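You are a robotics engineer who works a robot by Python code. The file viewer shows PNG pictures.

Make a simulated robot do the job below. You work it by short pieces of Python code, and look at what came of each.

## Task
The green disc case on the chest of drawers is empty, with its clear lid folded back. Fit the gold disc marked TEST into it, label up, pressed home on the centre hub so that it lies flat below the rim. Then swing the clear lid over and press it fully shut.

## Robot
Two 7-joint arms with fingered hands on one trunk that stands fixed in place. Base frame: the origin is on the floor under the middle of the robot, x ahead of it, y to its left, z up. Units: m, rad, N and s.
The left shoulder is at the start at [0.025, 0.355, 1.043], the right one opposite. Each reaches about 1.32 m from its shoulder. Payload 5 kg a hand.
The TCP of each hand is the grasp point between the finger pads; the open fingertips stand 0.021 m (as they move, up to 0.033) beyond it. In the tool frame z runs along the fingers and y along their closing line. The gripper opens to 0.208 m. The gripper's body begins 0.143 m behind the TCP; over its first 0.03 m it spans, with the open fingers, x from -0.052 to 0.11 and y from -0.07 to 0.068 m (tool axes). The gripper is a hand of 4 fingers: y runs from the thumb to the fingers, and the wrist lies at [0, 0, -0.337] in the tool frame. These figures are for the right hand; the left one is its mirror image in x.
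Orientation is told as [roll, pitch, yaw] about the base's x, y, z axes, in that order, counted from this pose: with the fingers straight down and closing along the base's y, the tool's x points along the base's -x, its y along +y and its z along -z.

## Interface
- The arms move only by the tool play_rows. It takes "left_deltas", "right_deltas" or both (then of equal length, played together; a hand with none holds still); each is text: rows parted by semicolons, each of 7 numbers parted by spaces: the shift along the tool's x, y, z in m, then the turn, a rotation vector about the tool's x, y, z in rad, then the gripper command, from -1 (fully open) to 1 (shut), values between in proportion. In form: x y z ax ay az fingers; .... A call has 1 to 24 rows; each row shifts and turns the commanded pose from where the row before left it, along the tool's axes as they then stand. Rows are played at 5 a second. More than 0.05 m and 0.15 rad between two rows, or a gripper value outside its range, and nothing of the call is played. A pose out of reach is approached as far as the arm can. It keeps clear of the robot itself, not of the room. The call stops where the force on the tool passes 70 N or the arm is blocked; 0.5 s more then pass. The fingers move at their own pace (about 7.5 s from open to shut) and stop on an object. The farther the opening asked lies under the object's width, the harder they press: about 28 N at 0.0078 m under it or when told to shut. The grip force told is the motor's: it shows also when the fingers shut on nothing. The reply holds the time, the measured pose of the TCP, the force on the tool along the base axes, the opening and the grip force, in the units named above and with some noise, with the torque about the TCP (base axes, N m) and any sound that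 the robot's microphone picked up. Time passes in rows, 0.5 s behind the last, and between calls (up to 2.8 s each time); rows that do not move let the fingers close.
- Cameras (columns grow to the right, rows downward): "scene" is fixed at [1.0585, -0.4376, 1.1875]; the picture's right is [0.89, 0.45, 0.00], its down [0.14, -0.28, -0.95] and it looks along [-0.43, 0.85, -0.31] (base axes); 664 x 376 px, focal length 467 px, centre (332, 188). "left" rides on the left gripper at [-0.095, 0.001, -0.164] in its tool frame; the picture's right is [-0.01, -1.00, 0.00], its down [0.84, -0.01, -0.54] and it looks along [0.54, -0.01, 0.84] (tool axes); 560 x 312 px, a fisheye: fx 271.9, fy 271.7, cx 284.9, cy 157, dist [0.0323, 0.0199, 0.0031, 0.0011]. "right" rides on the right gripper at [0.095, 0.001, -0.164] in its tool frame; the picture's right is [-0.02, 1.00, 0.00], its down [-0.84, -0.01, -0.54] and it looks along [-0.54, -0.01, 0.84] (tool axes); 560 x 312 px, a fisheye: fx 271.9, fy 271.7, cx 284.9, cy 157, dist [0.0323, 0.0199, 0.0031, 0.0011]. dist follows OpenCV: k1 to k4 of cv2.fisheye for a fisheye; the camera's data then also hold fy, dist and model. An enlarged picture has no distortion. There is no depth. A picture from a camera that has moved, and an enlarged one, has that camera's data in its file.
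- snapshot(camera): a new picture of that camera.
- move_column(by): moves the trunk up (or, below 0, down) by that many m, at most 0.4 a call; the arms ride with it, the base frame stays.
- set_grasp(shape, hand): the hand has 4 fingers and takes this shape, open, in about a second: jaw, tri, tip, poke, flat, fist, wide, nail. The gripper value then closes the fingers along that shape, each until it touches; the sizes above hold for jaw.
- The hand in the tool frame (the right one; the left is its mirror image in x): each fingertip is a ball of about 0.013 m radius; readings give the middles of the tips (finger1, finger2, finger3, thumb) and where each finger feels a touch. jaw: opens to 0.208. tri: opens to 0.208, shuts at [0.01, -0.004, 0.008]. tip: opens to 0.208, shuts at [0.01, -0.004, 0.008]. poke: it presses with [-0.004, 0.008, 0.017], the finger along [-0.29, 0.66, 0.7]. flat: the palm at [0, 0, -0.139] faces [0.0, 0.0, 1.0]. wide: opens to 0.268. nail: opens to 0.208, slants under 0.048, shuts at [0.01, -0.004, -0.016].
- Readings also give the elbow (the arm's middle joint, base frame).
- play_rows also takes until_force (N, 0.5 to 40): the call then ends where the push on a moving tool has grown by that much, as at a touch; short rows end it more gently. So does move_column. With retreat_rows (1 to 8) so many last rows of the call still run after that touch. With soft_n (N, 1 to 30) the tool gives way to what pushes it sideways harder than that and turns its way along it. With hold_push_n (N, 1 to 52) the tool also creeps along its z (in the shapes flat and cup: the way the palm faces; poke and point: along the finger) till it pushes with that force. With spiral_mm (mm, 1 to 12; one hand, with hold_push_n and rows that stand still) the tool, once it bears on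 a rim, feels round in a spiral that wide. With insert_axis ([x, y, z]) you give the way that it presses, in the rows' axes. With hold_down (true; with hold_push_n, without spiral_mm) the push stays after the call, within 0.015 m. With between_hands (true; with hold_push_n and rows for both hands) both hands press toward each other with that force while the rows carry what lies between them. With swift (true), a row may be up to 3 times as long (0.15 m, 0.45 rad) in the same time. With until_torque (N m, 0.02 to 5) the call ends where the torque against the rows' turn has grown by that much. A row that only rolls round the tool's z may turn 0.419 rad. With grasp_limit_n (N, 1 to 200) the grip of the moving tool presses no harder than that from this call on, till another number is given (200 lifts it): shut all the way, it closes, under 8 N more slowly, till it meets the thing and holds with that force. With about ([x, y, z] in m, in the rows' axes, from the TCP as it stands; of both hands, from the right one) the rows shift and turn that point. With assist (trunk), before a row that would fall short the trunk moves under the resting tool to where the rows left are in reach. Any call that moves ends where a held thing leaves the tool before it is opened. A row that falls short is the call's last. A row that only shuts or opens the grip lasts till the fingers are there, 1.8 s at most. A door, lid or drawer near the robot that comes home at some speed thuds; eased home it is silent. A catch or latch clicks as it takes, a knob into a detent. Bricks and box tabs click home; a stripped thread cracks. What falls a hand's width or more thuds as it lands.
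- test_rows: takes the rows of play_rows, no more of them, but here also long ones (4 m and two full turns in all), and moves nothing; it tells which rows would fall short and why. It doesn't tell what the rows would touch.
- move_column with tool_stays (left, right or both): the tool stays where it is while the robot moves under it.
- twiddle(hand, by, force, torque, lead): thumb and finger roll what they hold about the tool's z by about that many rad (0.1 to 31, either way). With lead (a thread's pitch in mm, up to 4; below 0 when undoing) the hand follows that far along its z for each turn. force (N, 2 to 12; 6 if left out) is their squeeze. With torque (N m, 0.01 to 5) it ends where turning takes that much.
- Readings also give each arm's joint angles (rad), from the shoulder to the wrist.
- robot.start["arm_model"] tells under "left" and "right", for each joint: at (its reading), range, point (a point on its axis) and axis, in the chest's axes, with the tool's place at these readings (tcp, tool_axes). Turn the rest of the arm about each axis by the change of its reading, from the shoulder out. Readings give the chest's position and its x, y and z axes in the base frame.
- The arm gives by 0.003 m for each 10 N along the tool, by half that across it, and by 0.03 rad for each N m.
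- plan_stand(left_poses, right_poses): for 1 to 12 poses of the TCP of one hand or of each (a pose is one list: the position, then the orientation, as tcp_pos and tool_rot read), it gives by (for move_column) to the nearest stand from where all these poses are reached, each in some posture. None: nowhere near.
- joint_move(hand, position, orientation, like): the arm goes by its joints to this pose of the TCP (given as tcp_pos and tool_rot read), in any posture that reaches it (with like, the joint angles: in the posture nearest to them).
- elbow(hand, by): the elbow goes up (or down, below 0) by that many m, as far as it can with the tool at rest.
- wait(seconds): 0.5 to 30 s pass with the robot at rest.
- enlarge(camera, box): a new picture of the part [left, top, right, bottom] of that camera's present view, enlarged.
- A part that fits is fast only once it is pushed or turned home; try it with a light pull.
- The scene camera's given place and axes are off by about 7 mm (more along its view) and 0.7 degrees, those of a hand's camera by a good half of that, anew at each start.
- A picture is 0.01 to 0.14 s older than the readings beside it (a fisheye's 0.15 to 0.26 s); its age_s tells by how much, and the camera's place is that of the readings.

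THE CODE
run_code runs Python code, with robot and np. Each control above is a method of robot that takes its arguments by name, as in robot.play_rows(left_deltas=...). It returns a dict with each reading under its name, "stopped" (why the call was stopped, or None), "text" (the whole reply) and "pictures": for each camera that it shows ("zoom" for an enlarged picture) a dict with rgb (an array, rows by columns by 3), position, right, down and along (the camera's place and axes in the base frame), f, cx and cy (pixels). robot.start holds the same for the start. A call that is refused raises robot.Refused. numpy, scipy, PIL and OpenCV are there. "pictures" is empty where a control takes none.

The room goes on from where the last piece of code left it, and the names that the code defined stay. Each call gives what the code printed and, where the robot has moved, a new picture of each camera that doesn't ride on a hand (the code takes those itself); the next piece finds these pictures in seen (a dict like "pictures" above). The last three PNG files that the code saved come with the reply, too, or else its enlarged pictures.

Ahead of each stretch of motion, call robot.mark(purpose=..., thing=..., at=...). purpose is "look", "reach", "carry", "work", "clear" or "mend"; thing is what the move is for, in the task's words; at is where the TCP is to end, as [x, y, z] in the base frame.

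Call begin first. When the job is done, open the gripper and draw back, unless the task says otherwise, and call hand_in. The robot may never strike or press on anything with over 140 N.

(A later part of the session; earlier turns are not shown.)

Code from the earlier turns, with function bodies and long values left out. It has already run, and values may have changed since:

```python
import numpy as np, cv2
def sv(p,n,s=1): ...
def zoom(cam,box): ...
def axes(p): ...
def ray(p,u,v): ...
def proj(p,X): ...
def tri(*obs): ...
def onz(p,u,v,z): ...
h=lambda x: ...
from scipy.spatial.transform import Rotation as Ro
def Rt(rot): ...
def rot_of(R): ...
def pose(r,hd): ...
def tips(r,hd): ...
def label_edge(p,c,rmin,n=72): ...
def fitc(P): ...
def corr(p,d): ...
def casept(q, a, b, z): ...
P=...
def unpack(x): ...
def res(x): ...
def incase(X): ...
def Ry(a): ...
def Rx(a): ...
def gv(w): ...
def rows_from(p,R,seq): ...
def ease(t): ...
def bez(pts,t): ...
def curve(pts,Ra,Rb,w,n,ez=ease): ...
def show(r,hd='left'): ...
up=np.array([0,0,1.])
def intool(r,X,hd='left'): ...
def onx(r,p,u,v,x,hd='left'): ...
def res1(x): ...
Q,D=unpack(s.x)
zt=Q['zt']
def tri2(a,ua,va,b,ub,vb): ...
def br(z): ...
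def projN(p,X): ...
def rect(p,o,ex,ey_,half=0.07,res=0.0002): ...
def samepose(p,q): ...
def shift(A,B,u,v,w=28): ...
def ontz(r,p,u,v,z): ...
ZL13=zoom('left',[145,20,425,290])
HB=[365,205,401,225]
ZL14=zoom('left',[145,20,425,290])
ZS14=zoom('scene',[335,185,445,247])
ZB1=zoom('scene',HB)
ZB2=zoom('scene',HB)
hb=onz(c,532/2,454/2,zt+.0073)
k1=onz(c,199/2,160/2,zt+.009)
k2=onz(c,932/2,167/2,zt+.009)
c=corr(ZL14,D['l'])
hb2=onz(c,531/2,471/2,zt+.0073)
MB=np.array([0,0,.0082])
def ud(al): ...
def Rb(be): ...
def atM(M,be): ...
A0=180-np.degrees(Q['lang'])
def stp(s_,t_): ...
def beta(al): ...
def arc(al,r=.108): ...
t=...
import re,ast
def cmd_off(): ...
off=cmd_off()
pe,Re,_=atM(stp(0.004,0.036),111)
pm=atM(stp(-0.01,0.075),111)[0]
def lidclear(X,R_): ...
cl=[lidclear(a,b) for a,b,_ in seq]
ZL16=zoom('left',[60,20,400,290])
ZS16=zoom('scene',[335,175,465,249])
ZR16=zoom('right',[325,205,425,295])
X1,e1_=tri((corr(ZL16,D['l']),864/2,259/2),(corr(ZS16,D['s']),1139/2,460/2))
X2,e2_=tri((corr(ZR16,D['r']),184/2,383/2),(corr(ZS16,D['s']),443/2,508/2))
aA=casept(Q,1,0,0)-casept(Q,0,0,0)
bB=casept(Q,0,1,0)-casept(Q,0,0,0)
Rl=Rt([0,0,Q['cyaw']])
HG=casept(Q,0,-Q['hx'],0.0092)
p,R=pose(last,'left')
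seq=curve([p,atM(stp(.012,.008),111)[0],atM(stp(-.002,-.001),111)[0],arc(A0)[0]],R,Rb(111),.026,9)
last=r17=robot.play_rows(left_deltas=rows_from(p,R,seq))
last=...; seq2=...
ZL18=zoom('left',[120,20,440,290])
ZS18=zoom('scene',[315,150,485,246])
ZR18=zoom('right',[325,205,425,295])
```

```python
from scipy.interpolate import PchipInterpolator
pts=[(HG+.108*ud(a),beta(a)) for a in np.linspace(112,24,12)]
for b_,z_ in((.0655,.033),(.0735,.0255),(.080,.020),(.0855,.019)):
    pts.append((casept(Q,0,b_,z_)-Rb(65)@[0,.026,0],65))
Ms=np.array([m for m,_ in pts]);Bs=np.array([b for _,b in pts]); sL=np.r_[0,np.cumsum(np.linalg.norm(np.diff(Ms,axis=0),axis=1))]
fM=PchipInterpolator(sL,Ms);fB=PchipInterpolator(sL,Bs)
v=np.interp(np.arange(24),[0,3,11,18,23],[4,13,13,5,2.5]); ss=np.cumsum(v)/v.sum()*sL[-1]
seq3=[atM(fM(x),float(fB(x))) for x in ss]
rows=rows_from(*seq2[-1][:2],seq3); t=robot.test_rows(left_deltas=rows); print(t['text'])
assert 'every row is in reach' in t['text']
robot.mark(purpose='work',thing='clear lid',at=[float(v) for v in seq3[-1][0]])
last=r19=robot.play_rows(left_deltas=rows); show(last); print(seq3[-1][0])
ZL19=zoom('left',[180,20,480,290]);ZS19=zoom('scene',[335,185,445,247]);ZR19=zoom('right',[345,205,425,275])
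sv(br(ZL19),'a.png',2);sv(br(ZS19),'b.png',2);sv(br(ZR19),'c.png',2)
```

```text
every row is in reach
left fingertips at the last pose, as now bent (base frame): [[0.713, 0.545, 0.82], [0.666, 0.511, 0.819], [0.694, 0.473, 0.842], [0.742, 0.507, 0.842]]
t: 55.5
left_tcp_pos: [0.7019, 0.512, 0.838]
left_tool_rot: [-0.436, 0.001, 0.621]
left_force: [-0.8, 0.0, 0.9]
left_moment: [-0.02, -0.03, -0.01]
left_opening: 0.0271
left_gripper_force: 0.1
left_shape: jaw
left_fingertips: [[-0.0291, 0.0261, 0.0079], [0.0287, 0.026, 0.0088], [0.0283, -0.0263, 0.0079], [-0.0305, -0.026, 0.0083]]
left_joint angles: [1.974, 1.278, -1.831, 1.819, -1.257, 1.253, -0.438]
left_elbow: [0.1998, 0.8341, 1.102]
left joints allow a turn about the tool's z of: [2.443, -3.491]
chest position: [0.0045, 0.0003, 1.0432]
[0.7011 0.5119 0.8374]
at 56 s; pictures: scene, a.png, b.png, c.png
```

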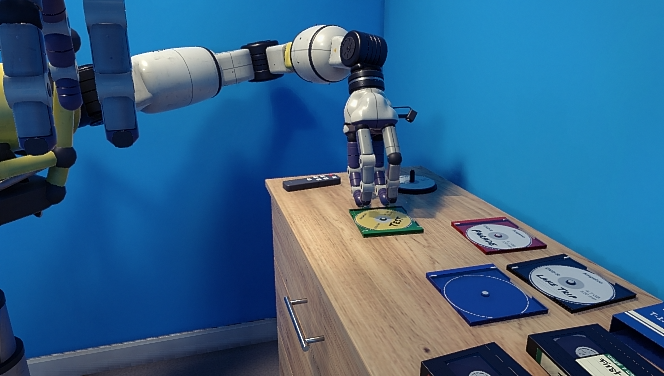

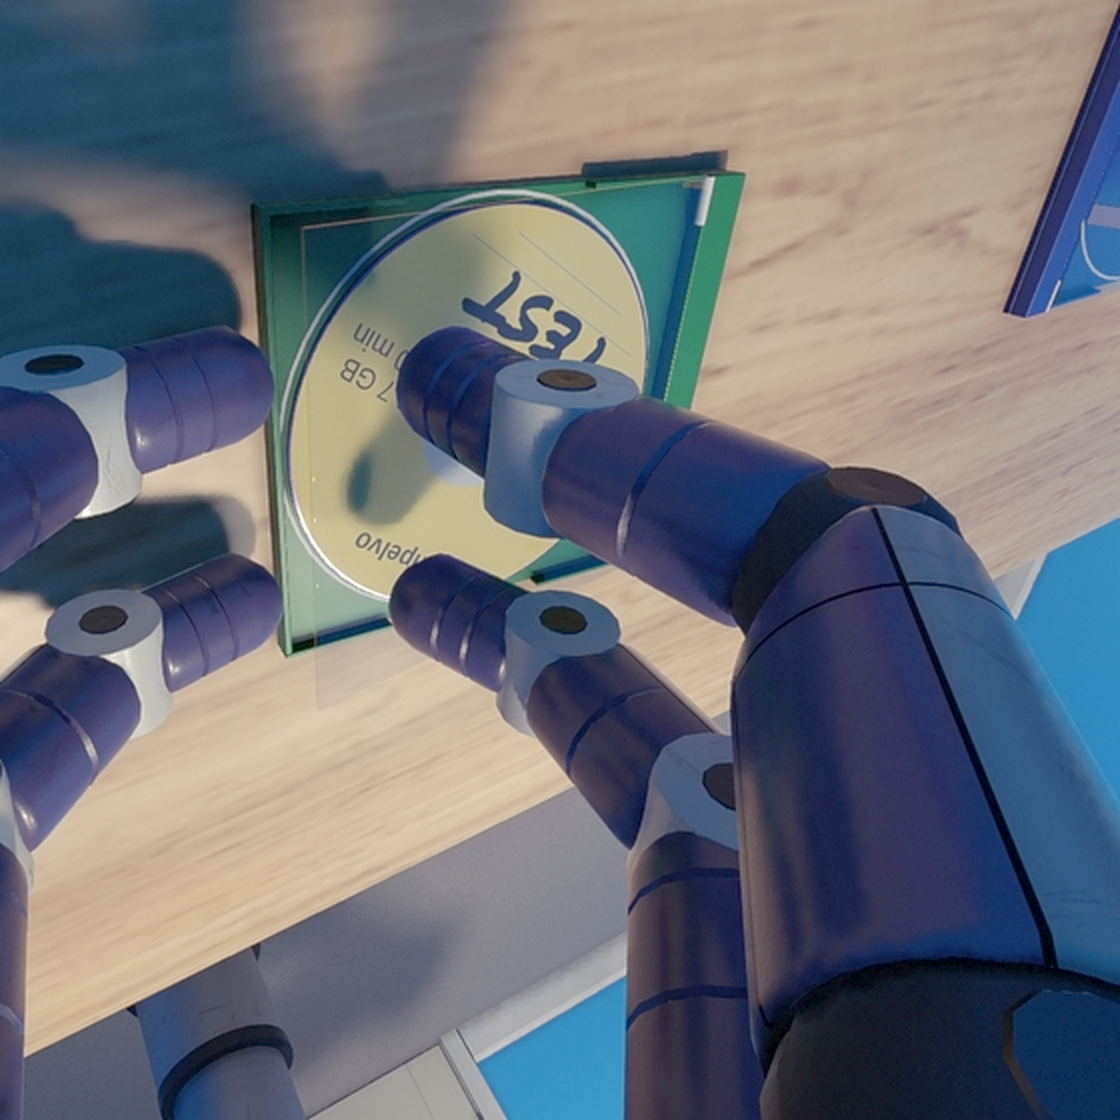

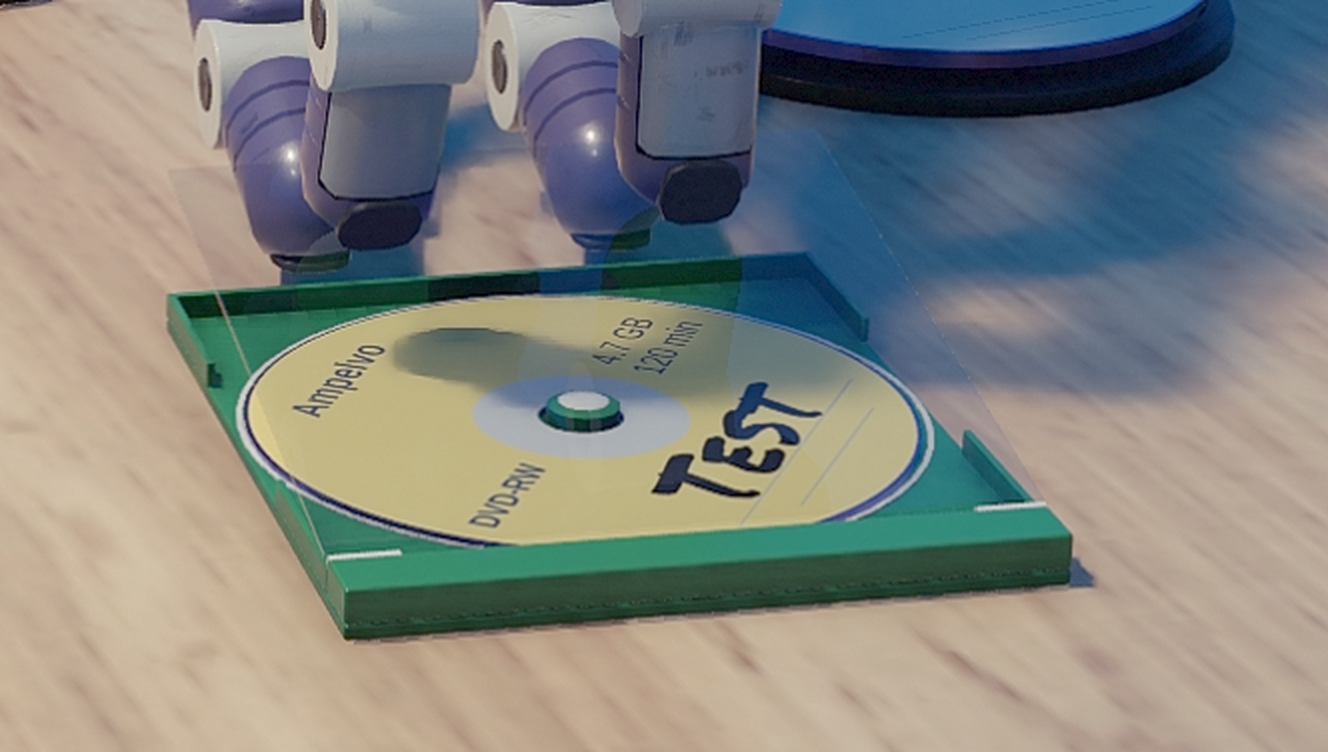

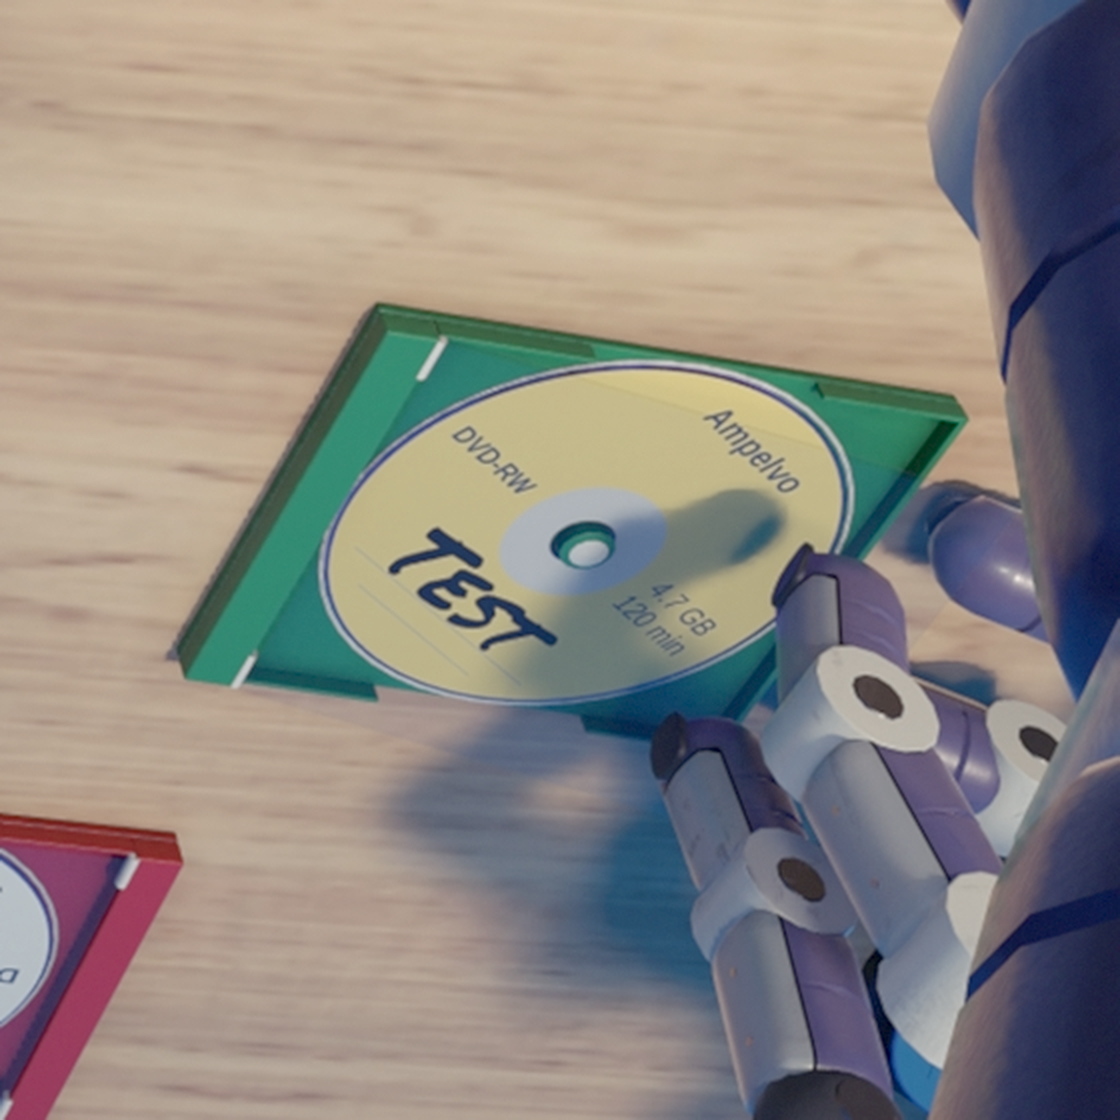

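```python
c=corr(ZL19,D['l']); k1=onz(c,252/2,204/2,zt+.009);k2=onz(c,746/2,173/2,zt+.009);k3=onz(c,286/2,657/2,zt+.009)
print(incase(k1),incase(k2),incase(k3))
sh=((k1-P['fr'](Q))+(k2-P['nr'](Q))+(k3-P['fl'](Q)))/3; print(sh); Q['cx']+=sh[0];Q['cy']+=sh[1]
TB=np.array([0,-.026,.0082]); p,R=seq3[-1][:2]
b0=p+R@TB; b1=casept(Q,0,.050,.030)
robot.mark(purpose='work',thing='clear lid',at=[float(v) for v in casept(Q,0,.050,.026)-Rb(88)@TB])
seq4=[(X-R_@TB,R_,w) for X,R_,w in curve([b0,np.r_[b1[:2],b0[2]],b1],R,Rb(88),.026,9)]
last=r20=robot.play_rows(left_deltas=rows_from(p,R,seq4)); show(last)
ZS20=zoom('scene',[335,185,445,247])
if r20['stopped'] is None:
    p,R=seq4[-1][:2]
    last=r21=robot.play_rows(left_deltas=rows_from(p,R,[(p,R,.026)]*8),hold_push_n=16); show(last)
ZL21=zoom('left',[180,20,480,290]);ZS21=zoom('scene',[335,185,445,247]);ZR21=zoom('right',[345,205,425,275])
sv(br(ZL21),'a.png',2);sv(br(ZS21),'b.png',2);sv(br(ZR21),'c.png',2)
```

```text
[0.0641 0.0707 0.009 ] [ 0.0631 -0.0743  0.009 ] [-0.0614  0.0687  0.009 ]
[-0.0022  0.005   0.0001]
t: 57.7
left_tcp_pos: [0.6931, 0.5251, 0.8375]
left_tool_rot: [-0.032, 0.0, 0.628]
left_force: [-0.6, 0.1, -0.6]
left_moment: [0.04, 0.01, 0.02]
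left_opening: 0.0271
left_gripper_force: 0.1
left_shape: jaw
left_fingertips: [[-0.0291, 0.0261, 0.0079], [0.0287, 0.026, 0.0088], [0.0283, -0.0263, 0.0079], [-0.0305, -0.026, 0.0083]]
left_joint angles: [2.04, 1.051, -1.913, 1.712, -1.337, 1.564, -0.318]
left_elbow: [0.2839, 0.7801, 1.1551]
left joints allow a turn about the tool's z of: [2.618, -3.316]
chest position: [0.0047, 0.0001, 1.0435]
heard: click
t: 59.7
left_tcp_pos: [0.6944, 0.5237, 0.8304]
left_tool_rot: [-0.048, -0.005, 0.627]
left_force: [-0.9, -0.9, 15.7]
left_mean force: [0.2, -1.88, 12.07]
left_moment: [-0.42, -0.18, -0.02]
left_opening: 0.0261
left_gripper_force: 1.5
left_shape: jaw
left_fingertips: [[-0.0283, 0.0228, 0.0091], [0.0295, 0.0227, 0.0075], [0.0294, -0.0223, 0.0057], [-0.029, -0.0228, 0.0064]]
left_touch: [-, -, [0.0327, -0.0178, 0.0211], [-0.026, -0.0253, 0.0214]]
left_joint angles: [2.026, 1.063, -1.908, 1.724, -1.347, 1.541, -0.318]
left_elbow: [0.2804, 0.7849, 1.1499]
left joints allow a turn about the tool's z of: [2.618, -3.316]
chest position: [0.0041, -0.0013, 1.0434]
at 60 s; pictures: scene, a.png, b.png, c.png
```

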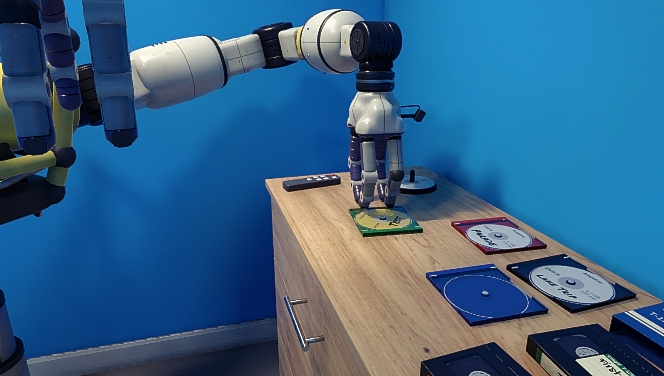

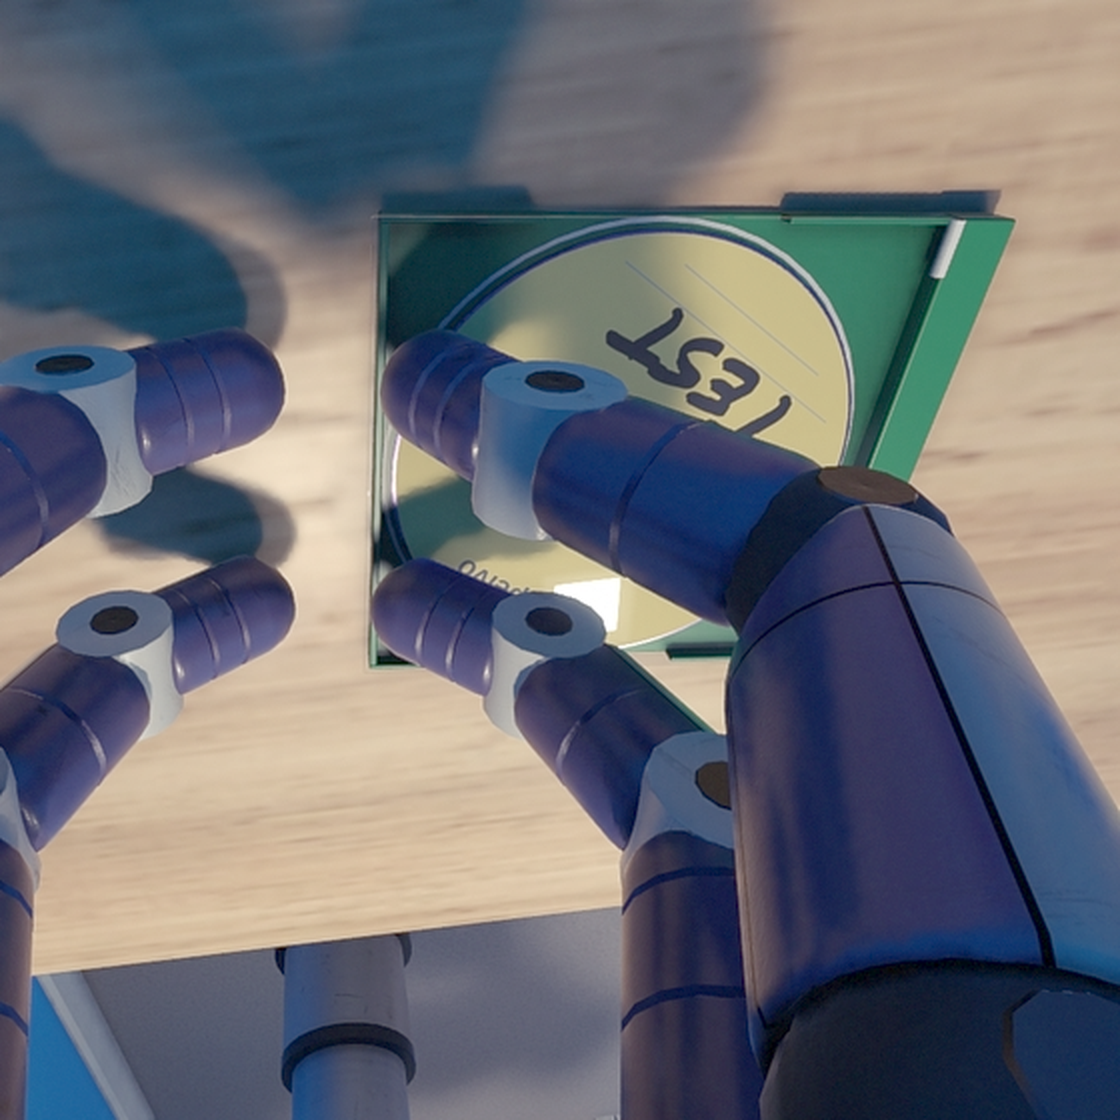

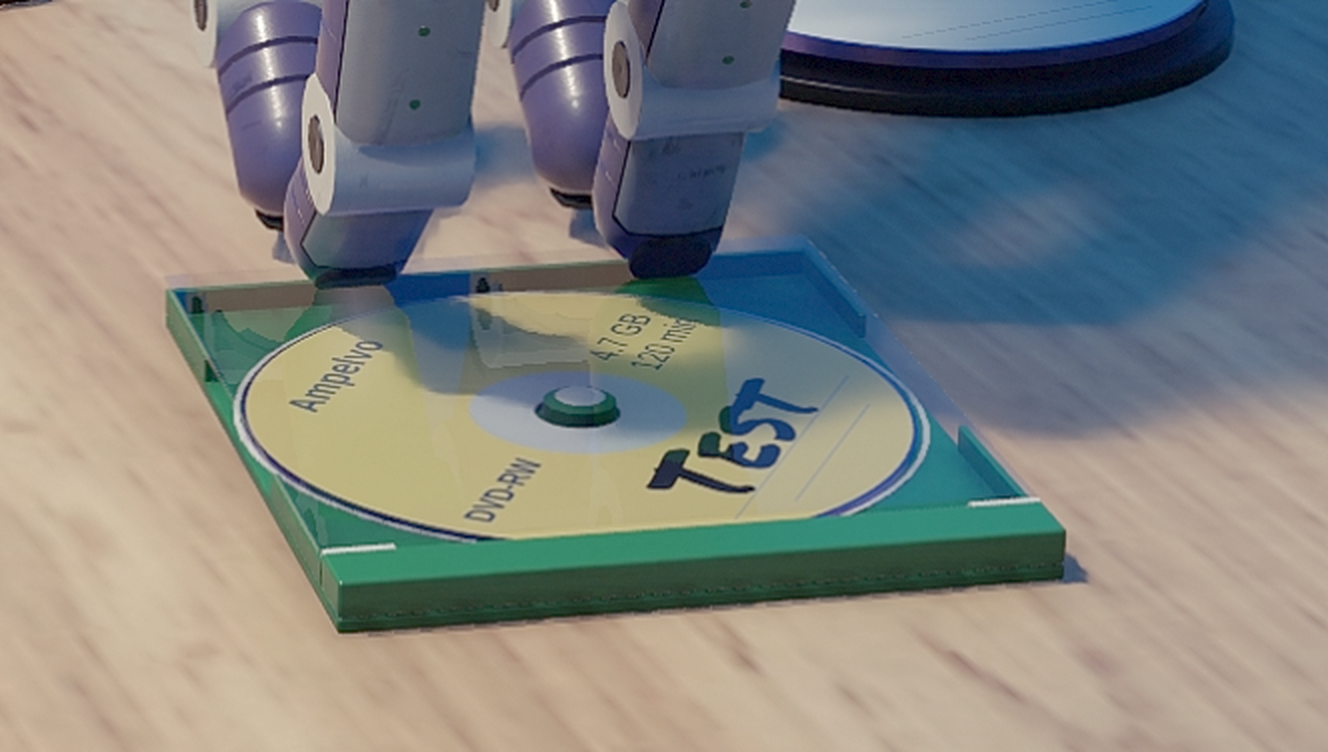

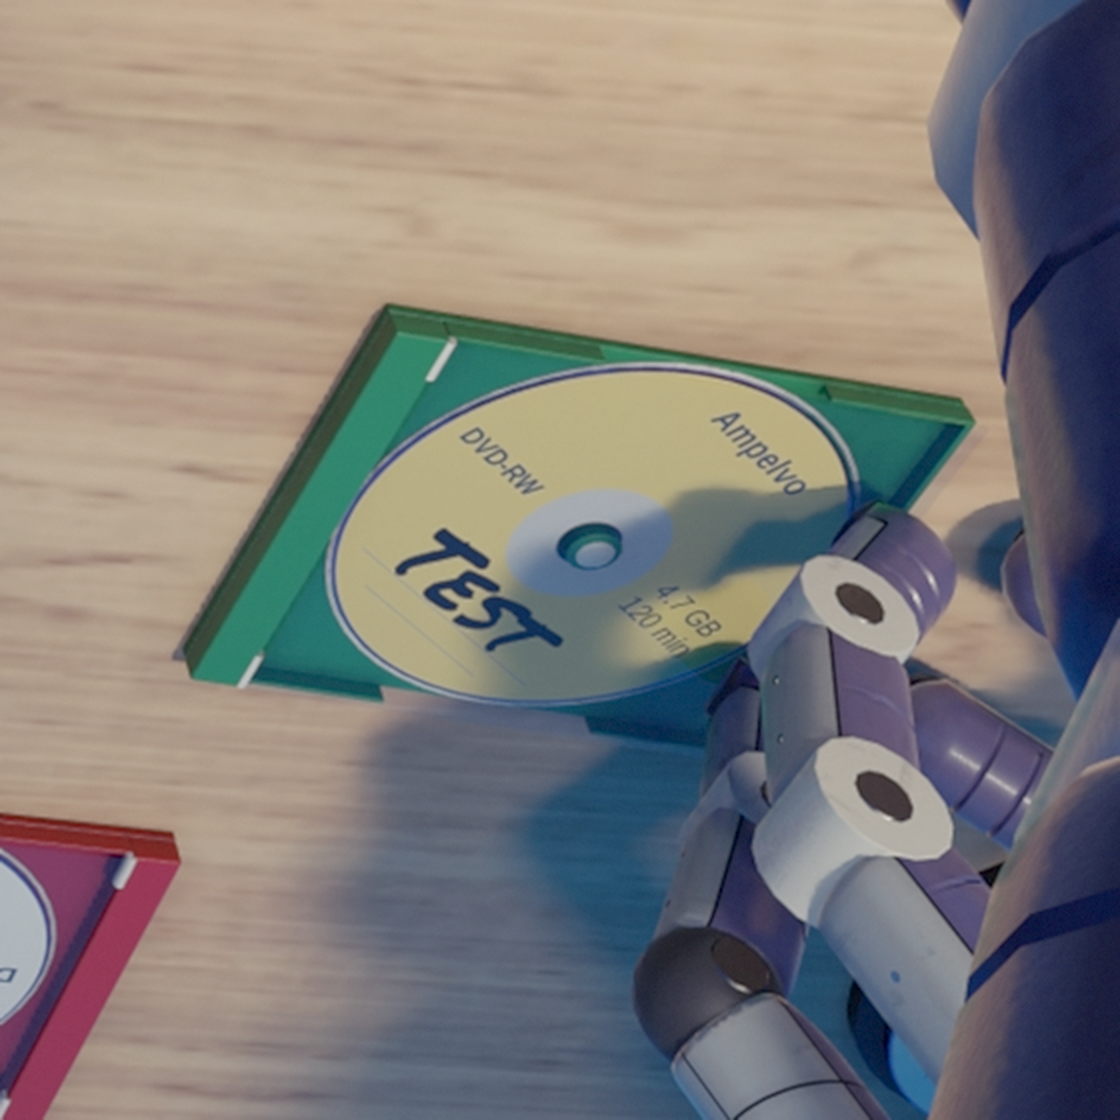

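```python
p,R=pose(last,'left')
end=np.array([0.665,0.47,1.04])
robot.mark(purpose='clear',thing='green disc case',at=[float(v) for v in end])
seq=curve([p-up*.007,p+up*.10,end],Rb(88),Rl,.208,24)
seq=[(a,b,.026 if i<5 else .208) for i,(a,b,w) in enumerate(seq)]
last=r22=robot.play_rows(left_deltas=rows_from(p-up*.007,Rb(88),seq)); show(last)
ZL22=zoom('left',[200,0,350,110]);ZS22=zoom('scene',[335,185,445,247]);ZR22=zoom('right',[345,205,425,275])
sv(br(ZL22),'a.png',2);sv(br(ZS22),'b.png',2)
sv(np.vstack([np.hstack([br(z)[110:200,60:160],br(z)[100:190,360:460]]) for z in(ZS20,ZS21,ZS22)]),'c.png',5)
```

```text
t: 64.9
left_tcp_pos: [0.6645, 0.47, 1.0388]
left_tool_rot: [0.007, 0.003, 0.631]
left_force: [0.2, 0.1, 0.0]
left_moment: [0.0, 0.02, -0.02]
left_opening: 0.2077
left_gripper_force: 0.0
left_shape: jaw
left_fingertips: [[-0.0288, 0.1178, 0.0078], [0.029, 0.1171, 0.0079], [0.0292, -0.1173, 0.008], [-0.028, -0.1165, 0.0089]]
left_joint angles: [2.238, 0.913, -1.812, 1.614, -1.164, 1.838, -0.236]
left_elbow: [0.3031, 0.7361, 1.2417]
left joints allow a turn about the tool's z of: [2.793, -3.491]
chest position: [0.0052, 0.0009, 1.0447]
at 65 s; pictures: scene, a.png, b.png, c.png
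```

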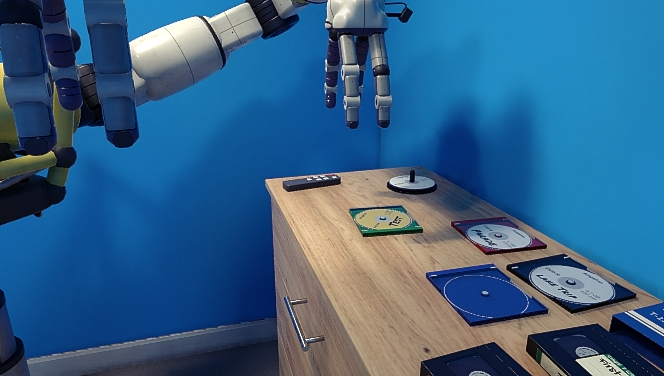

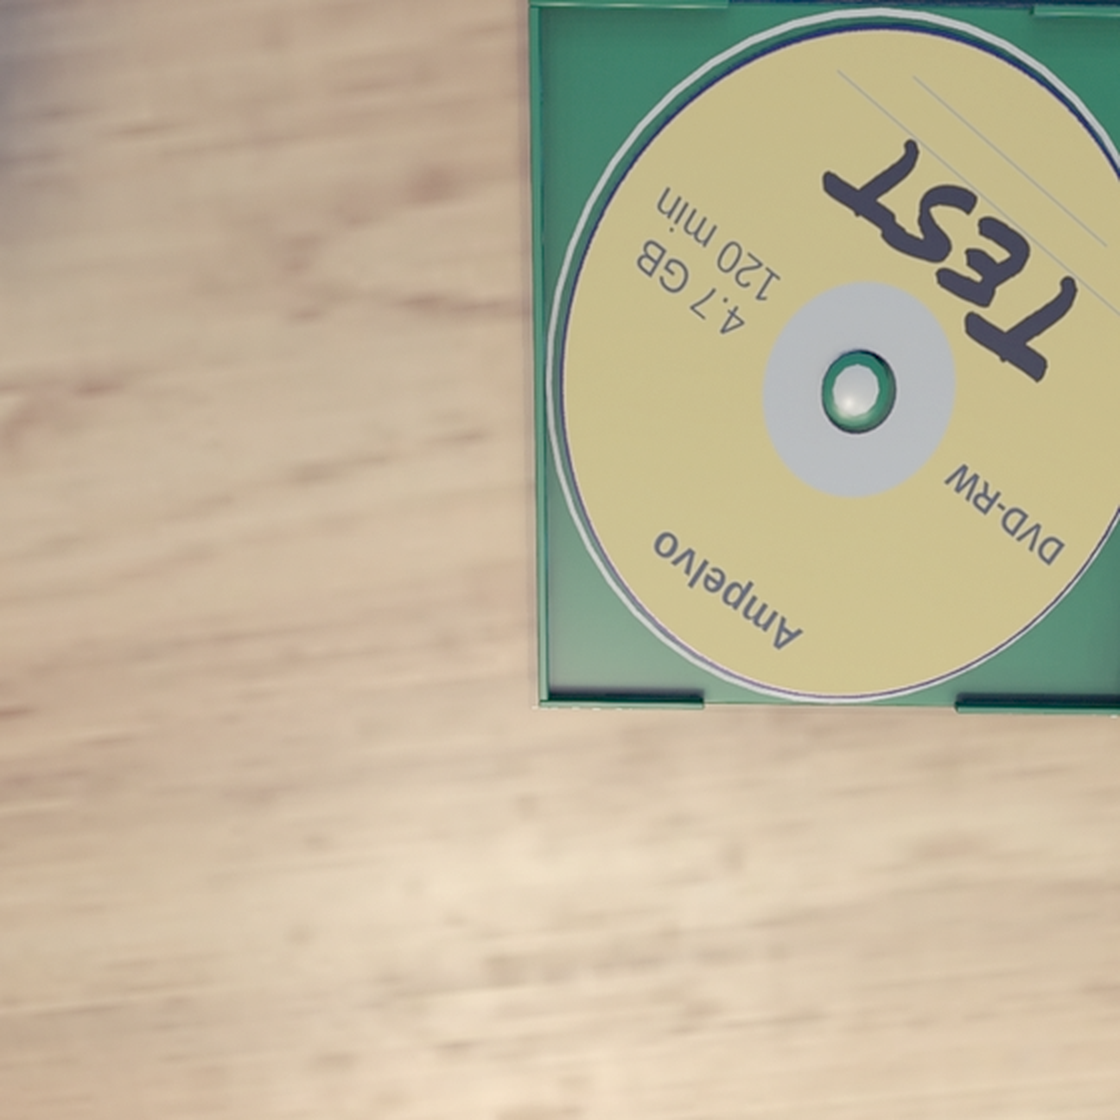

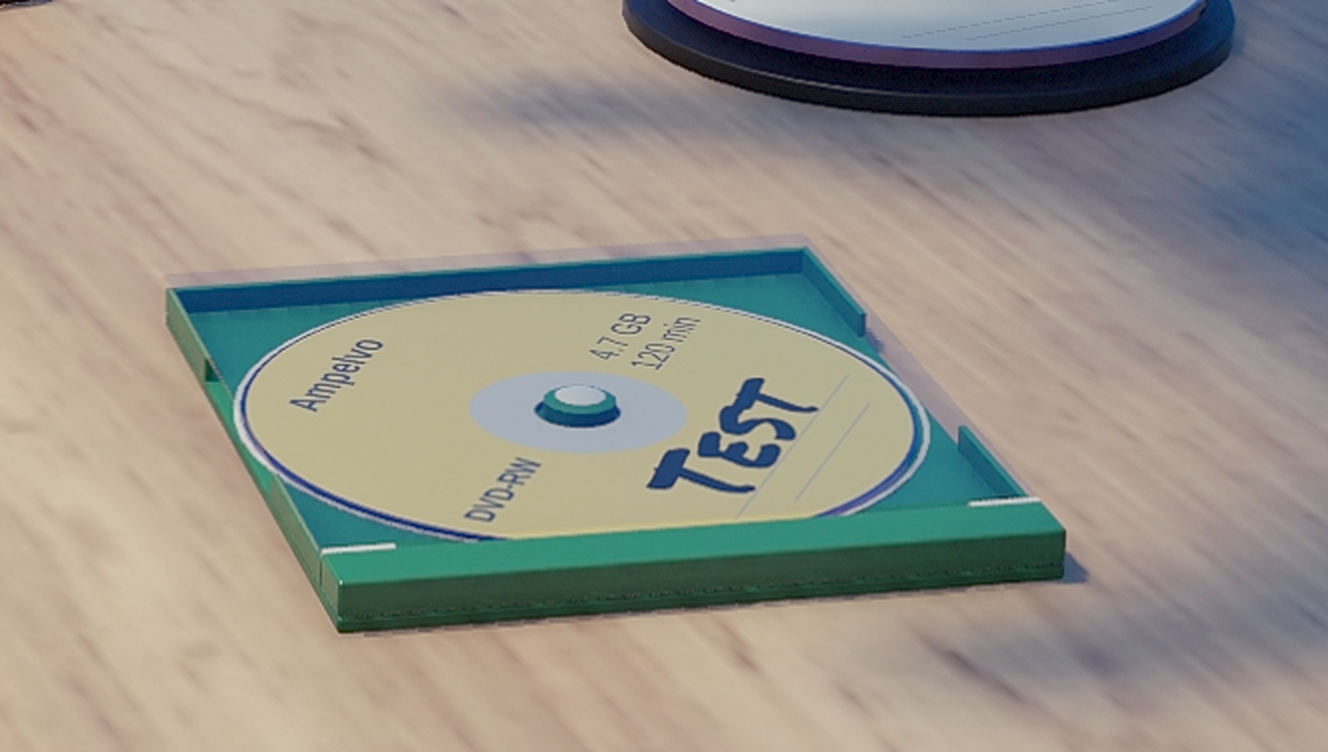

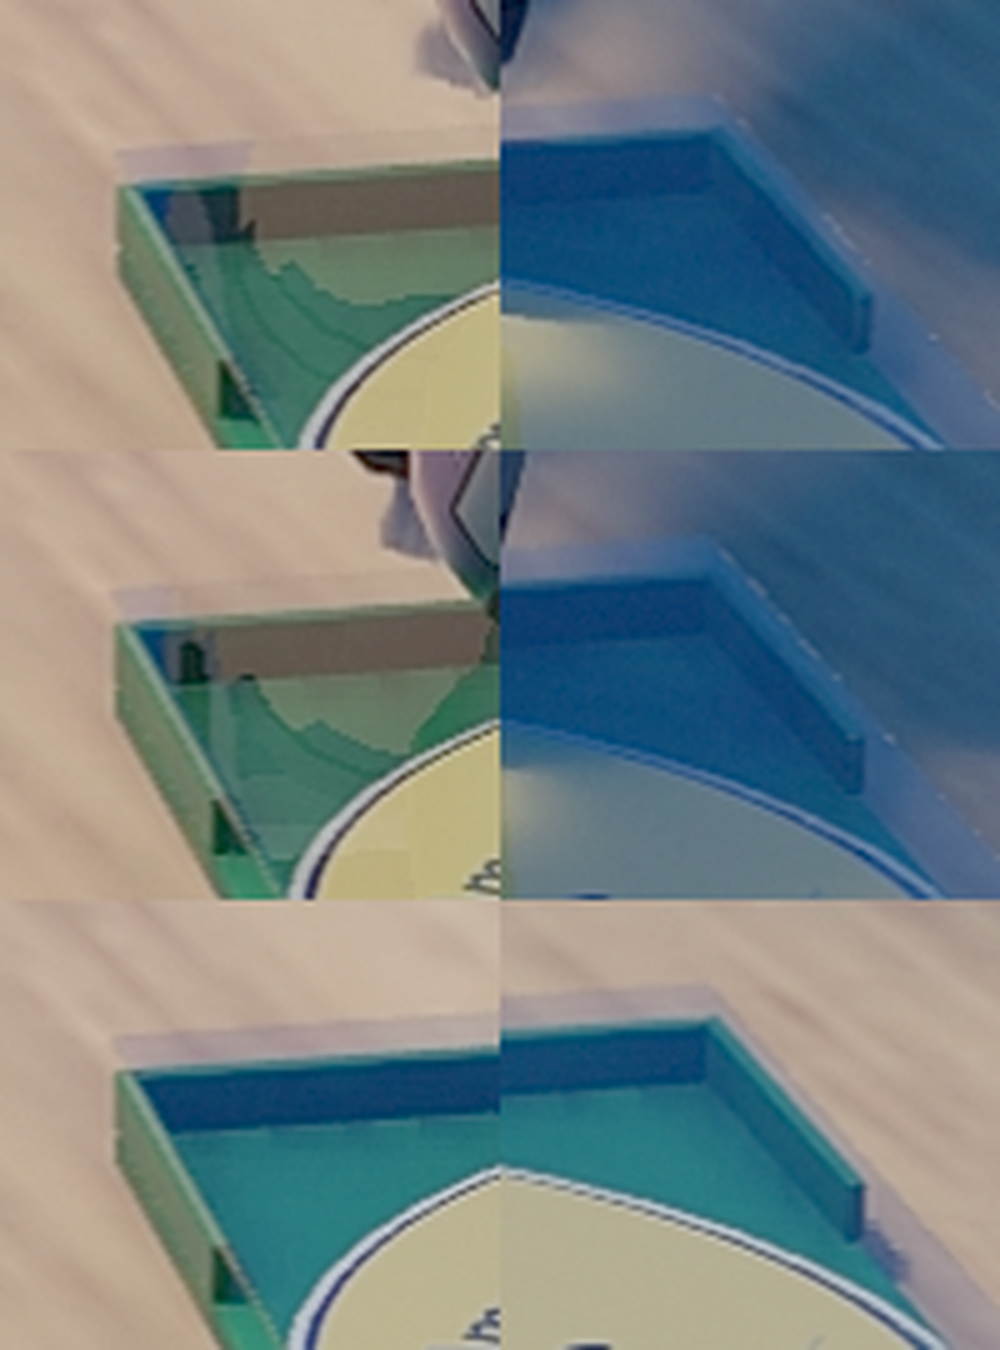

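Request:
hand_in()

```text
Handed in.
```

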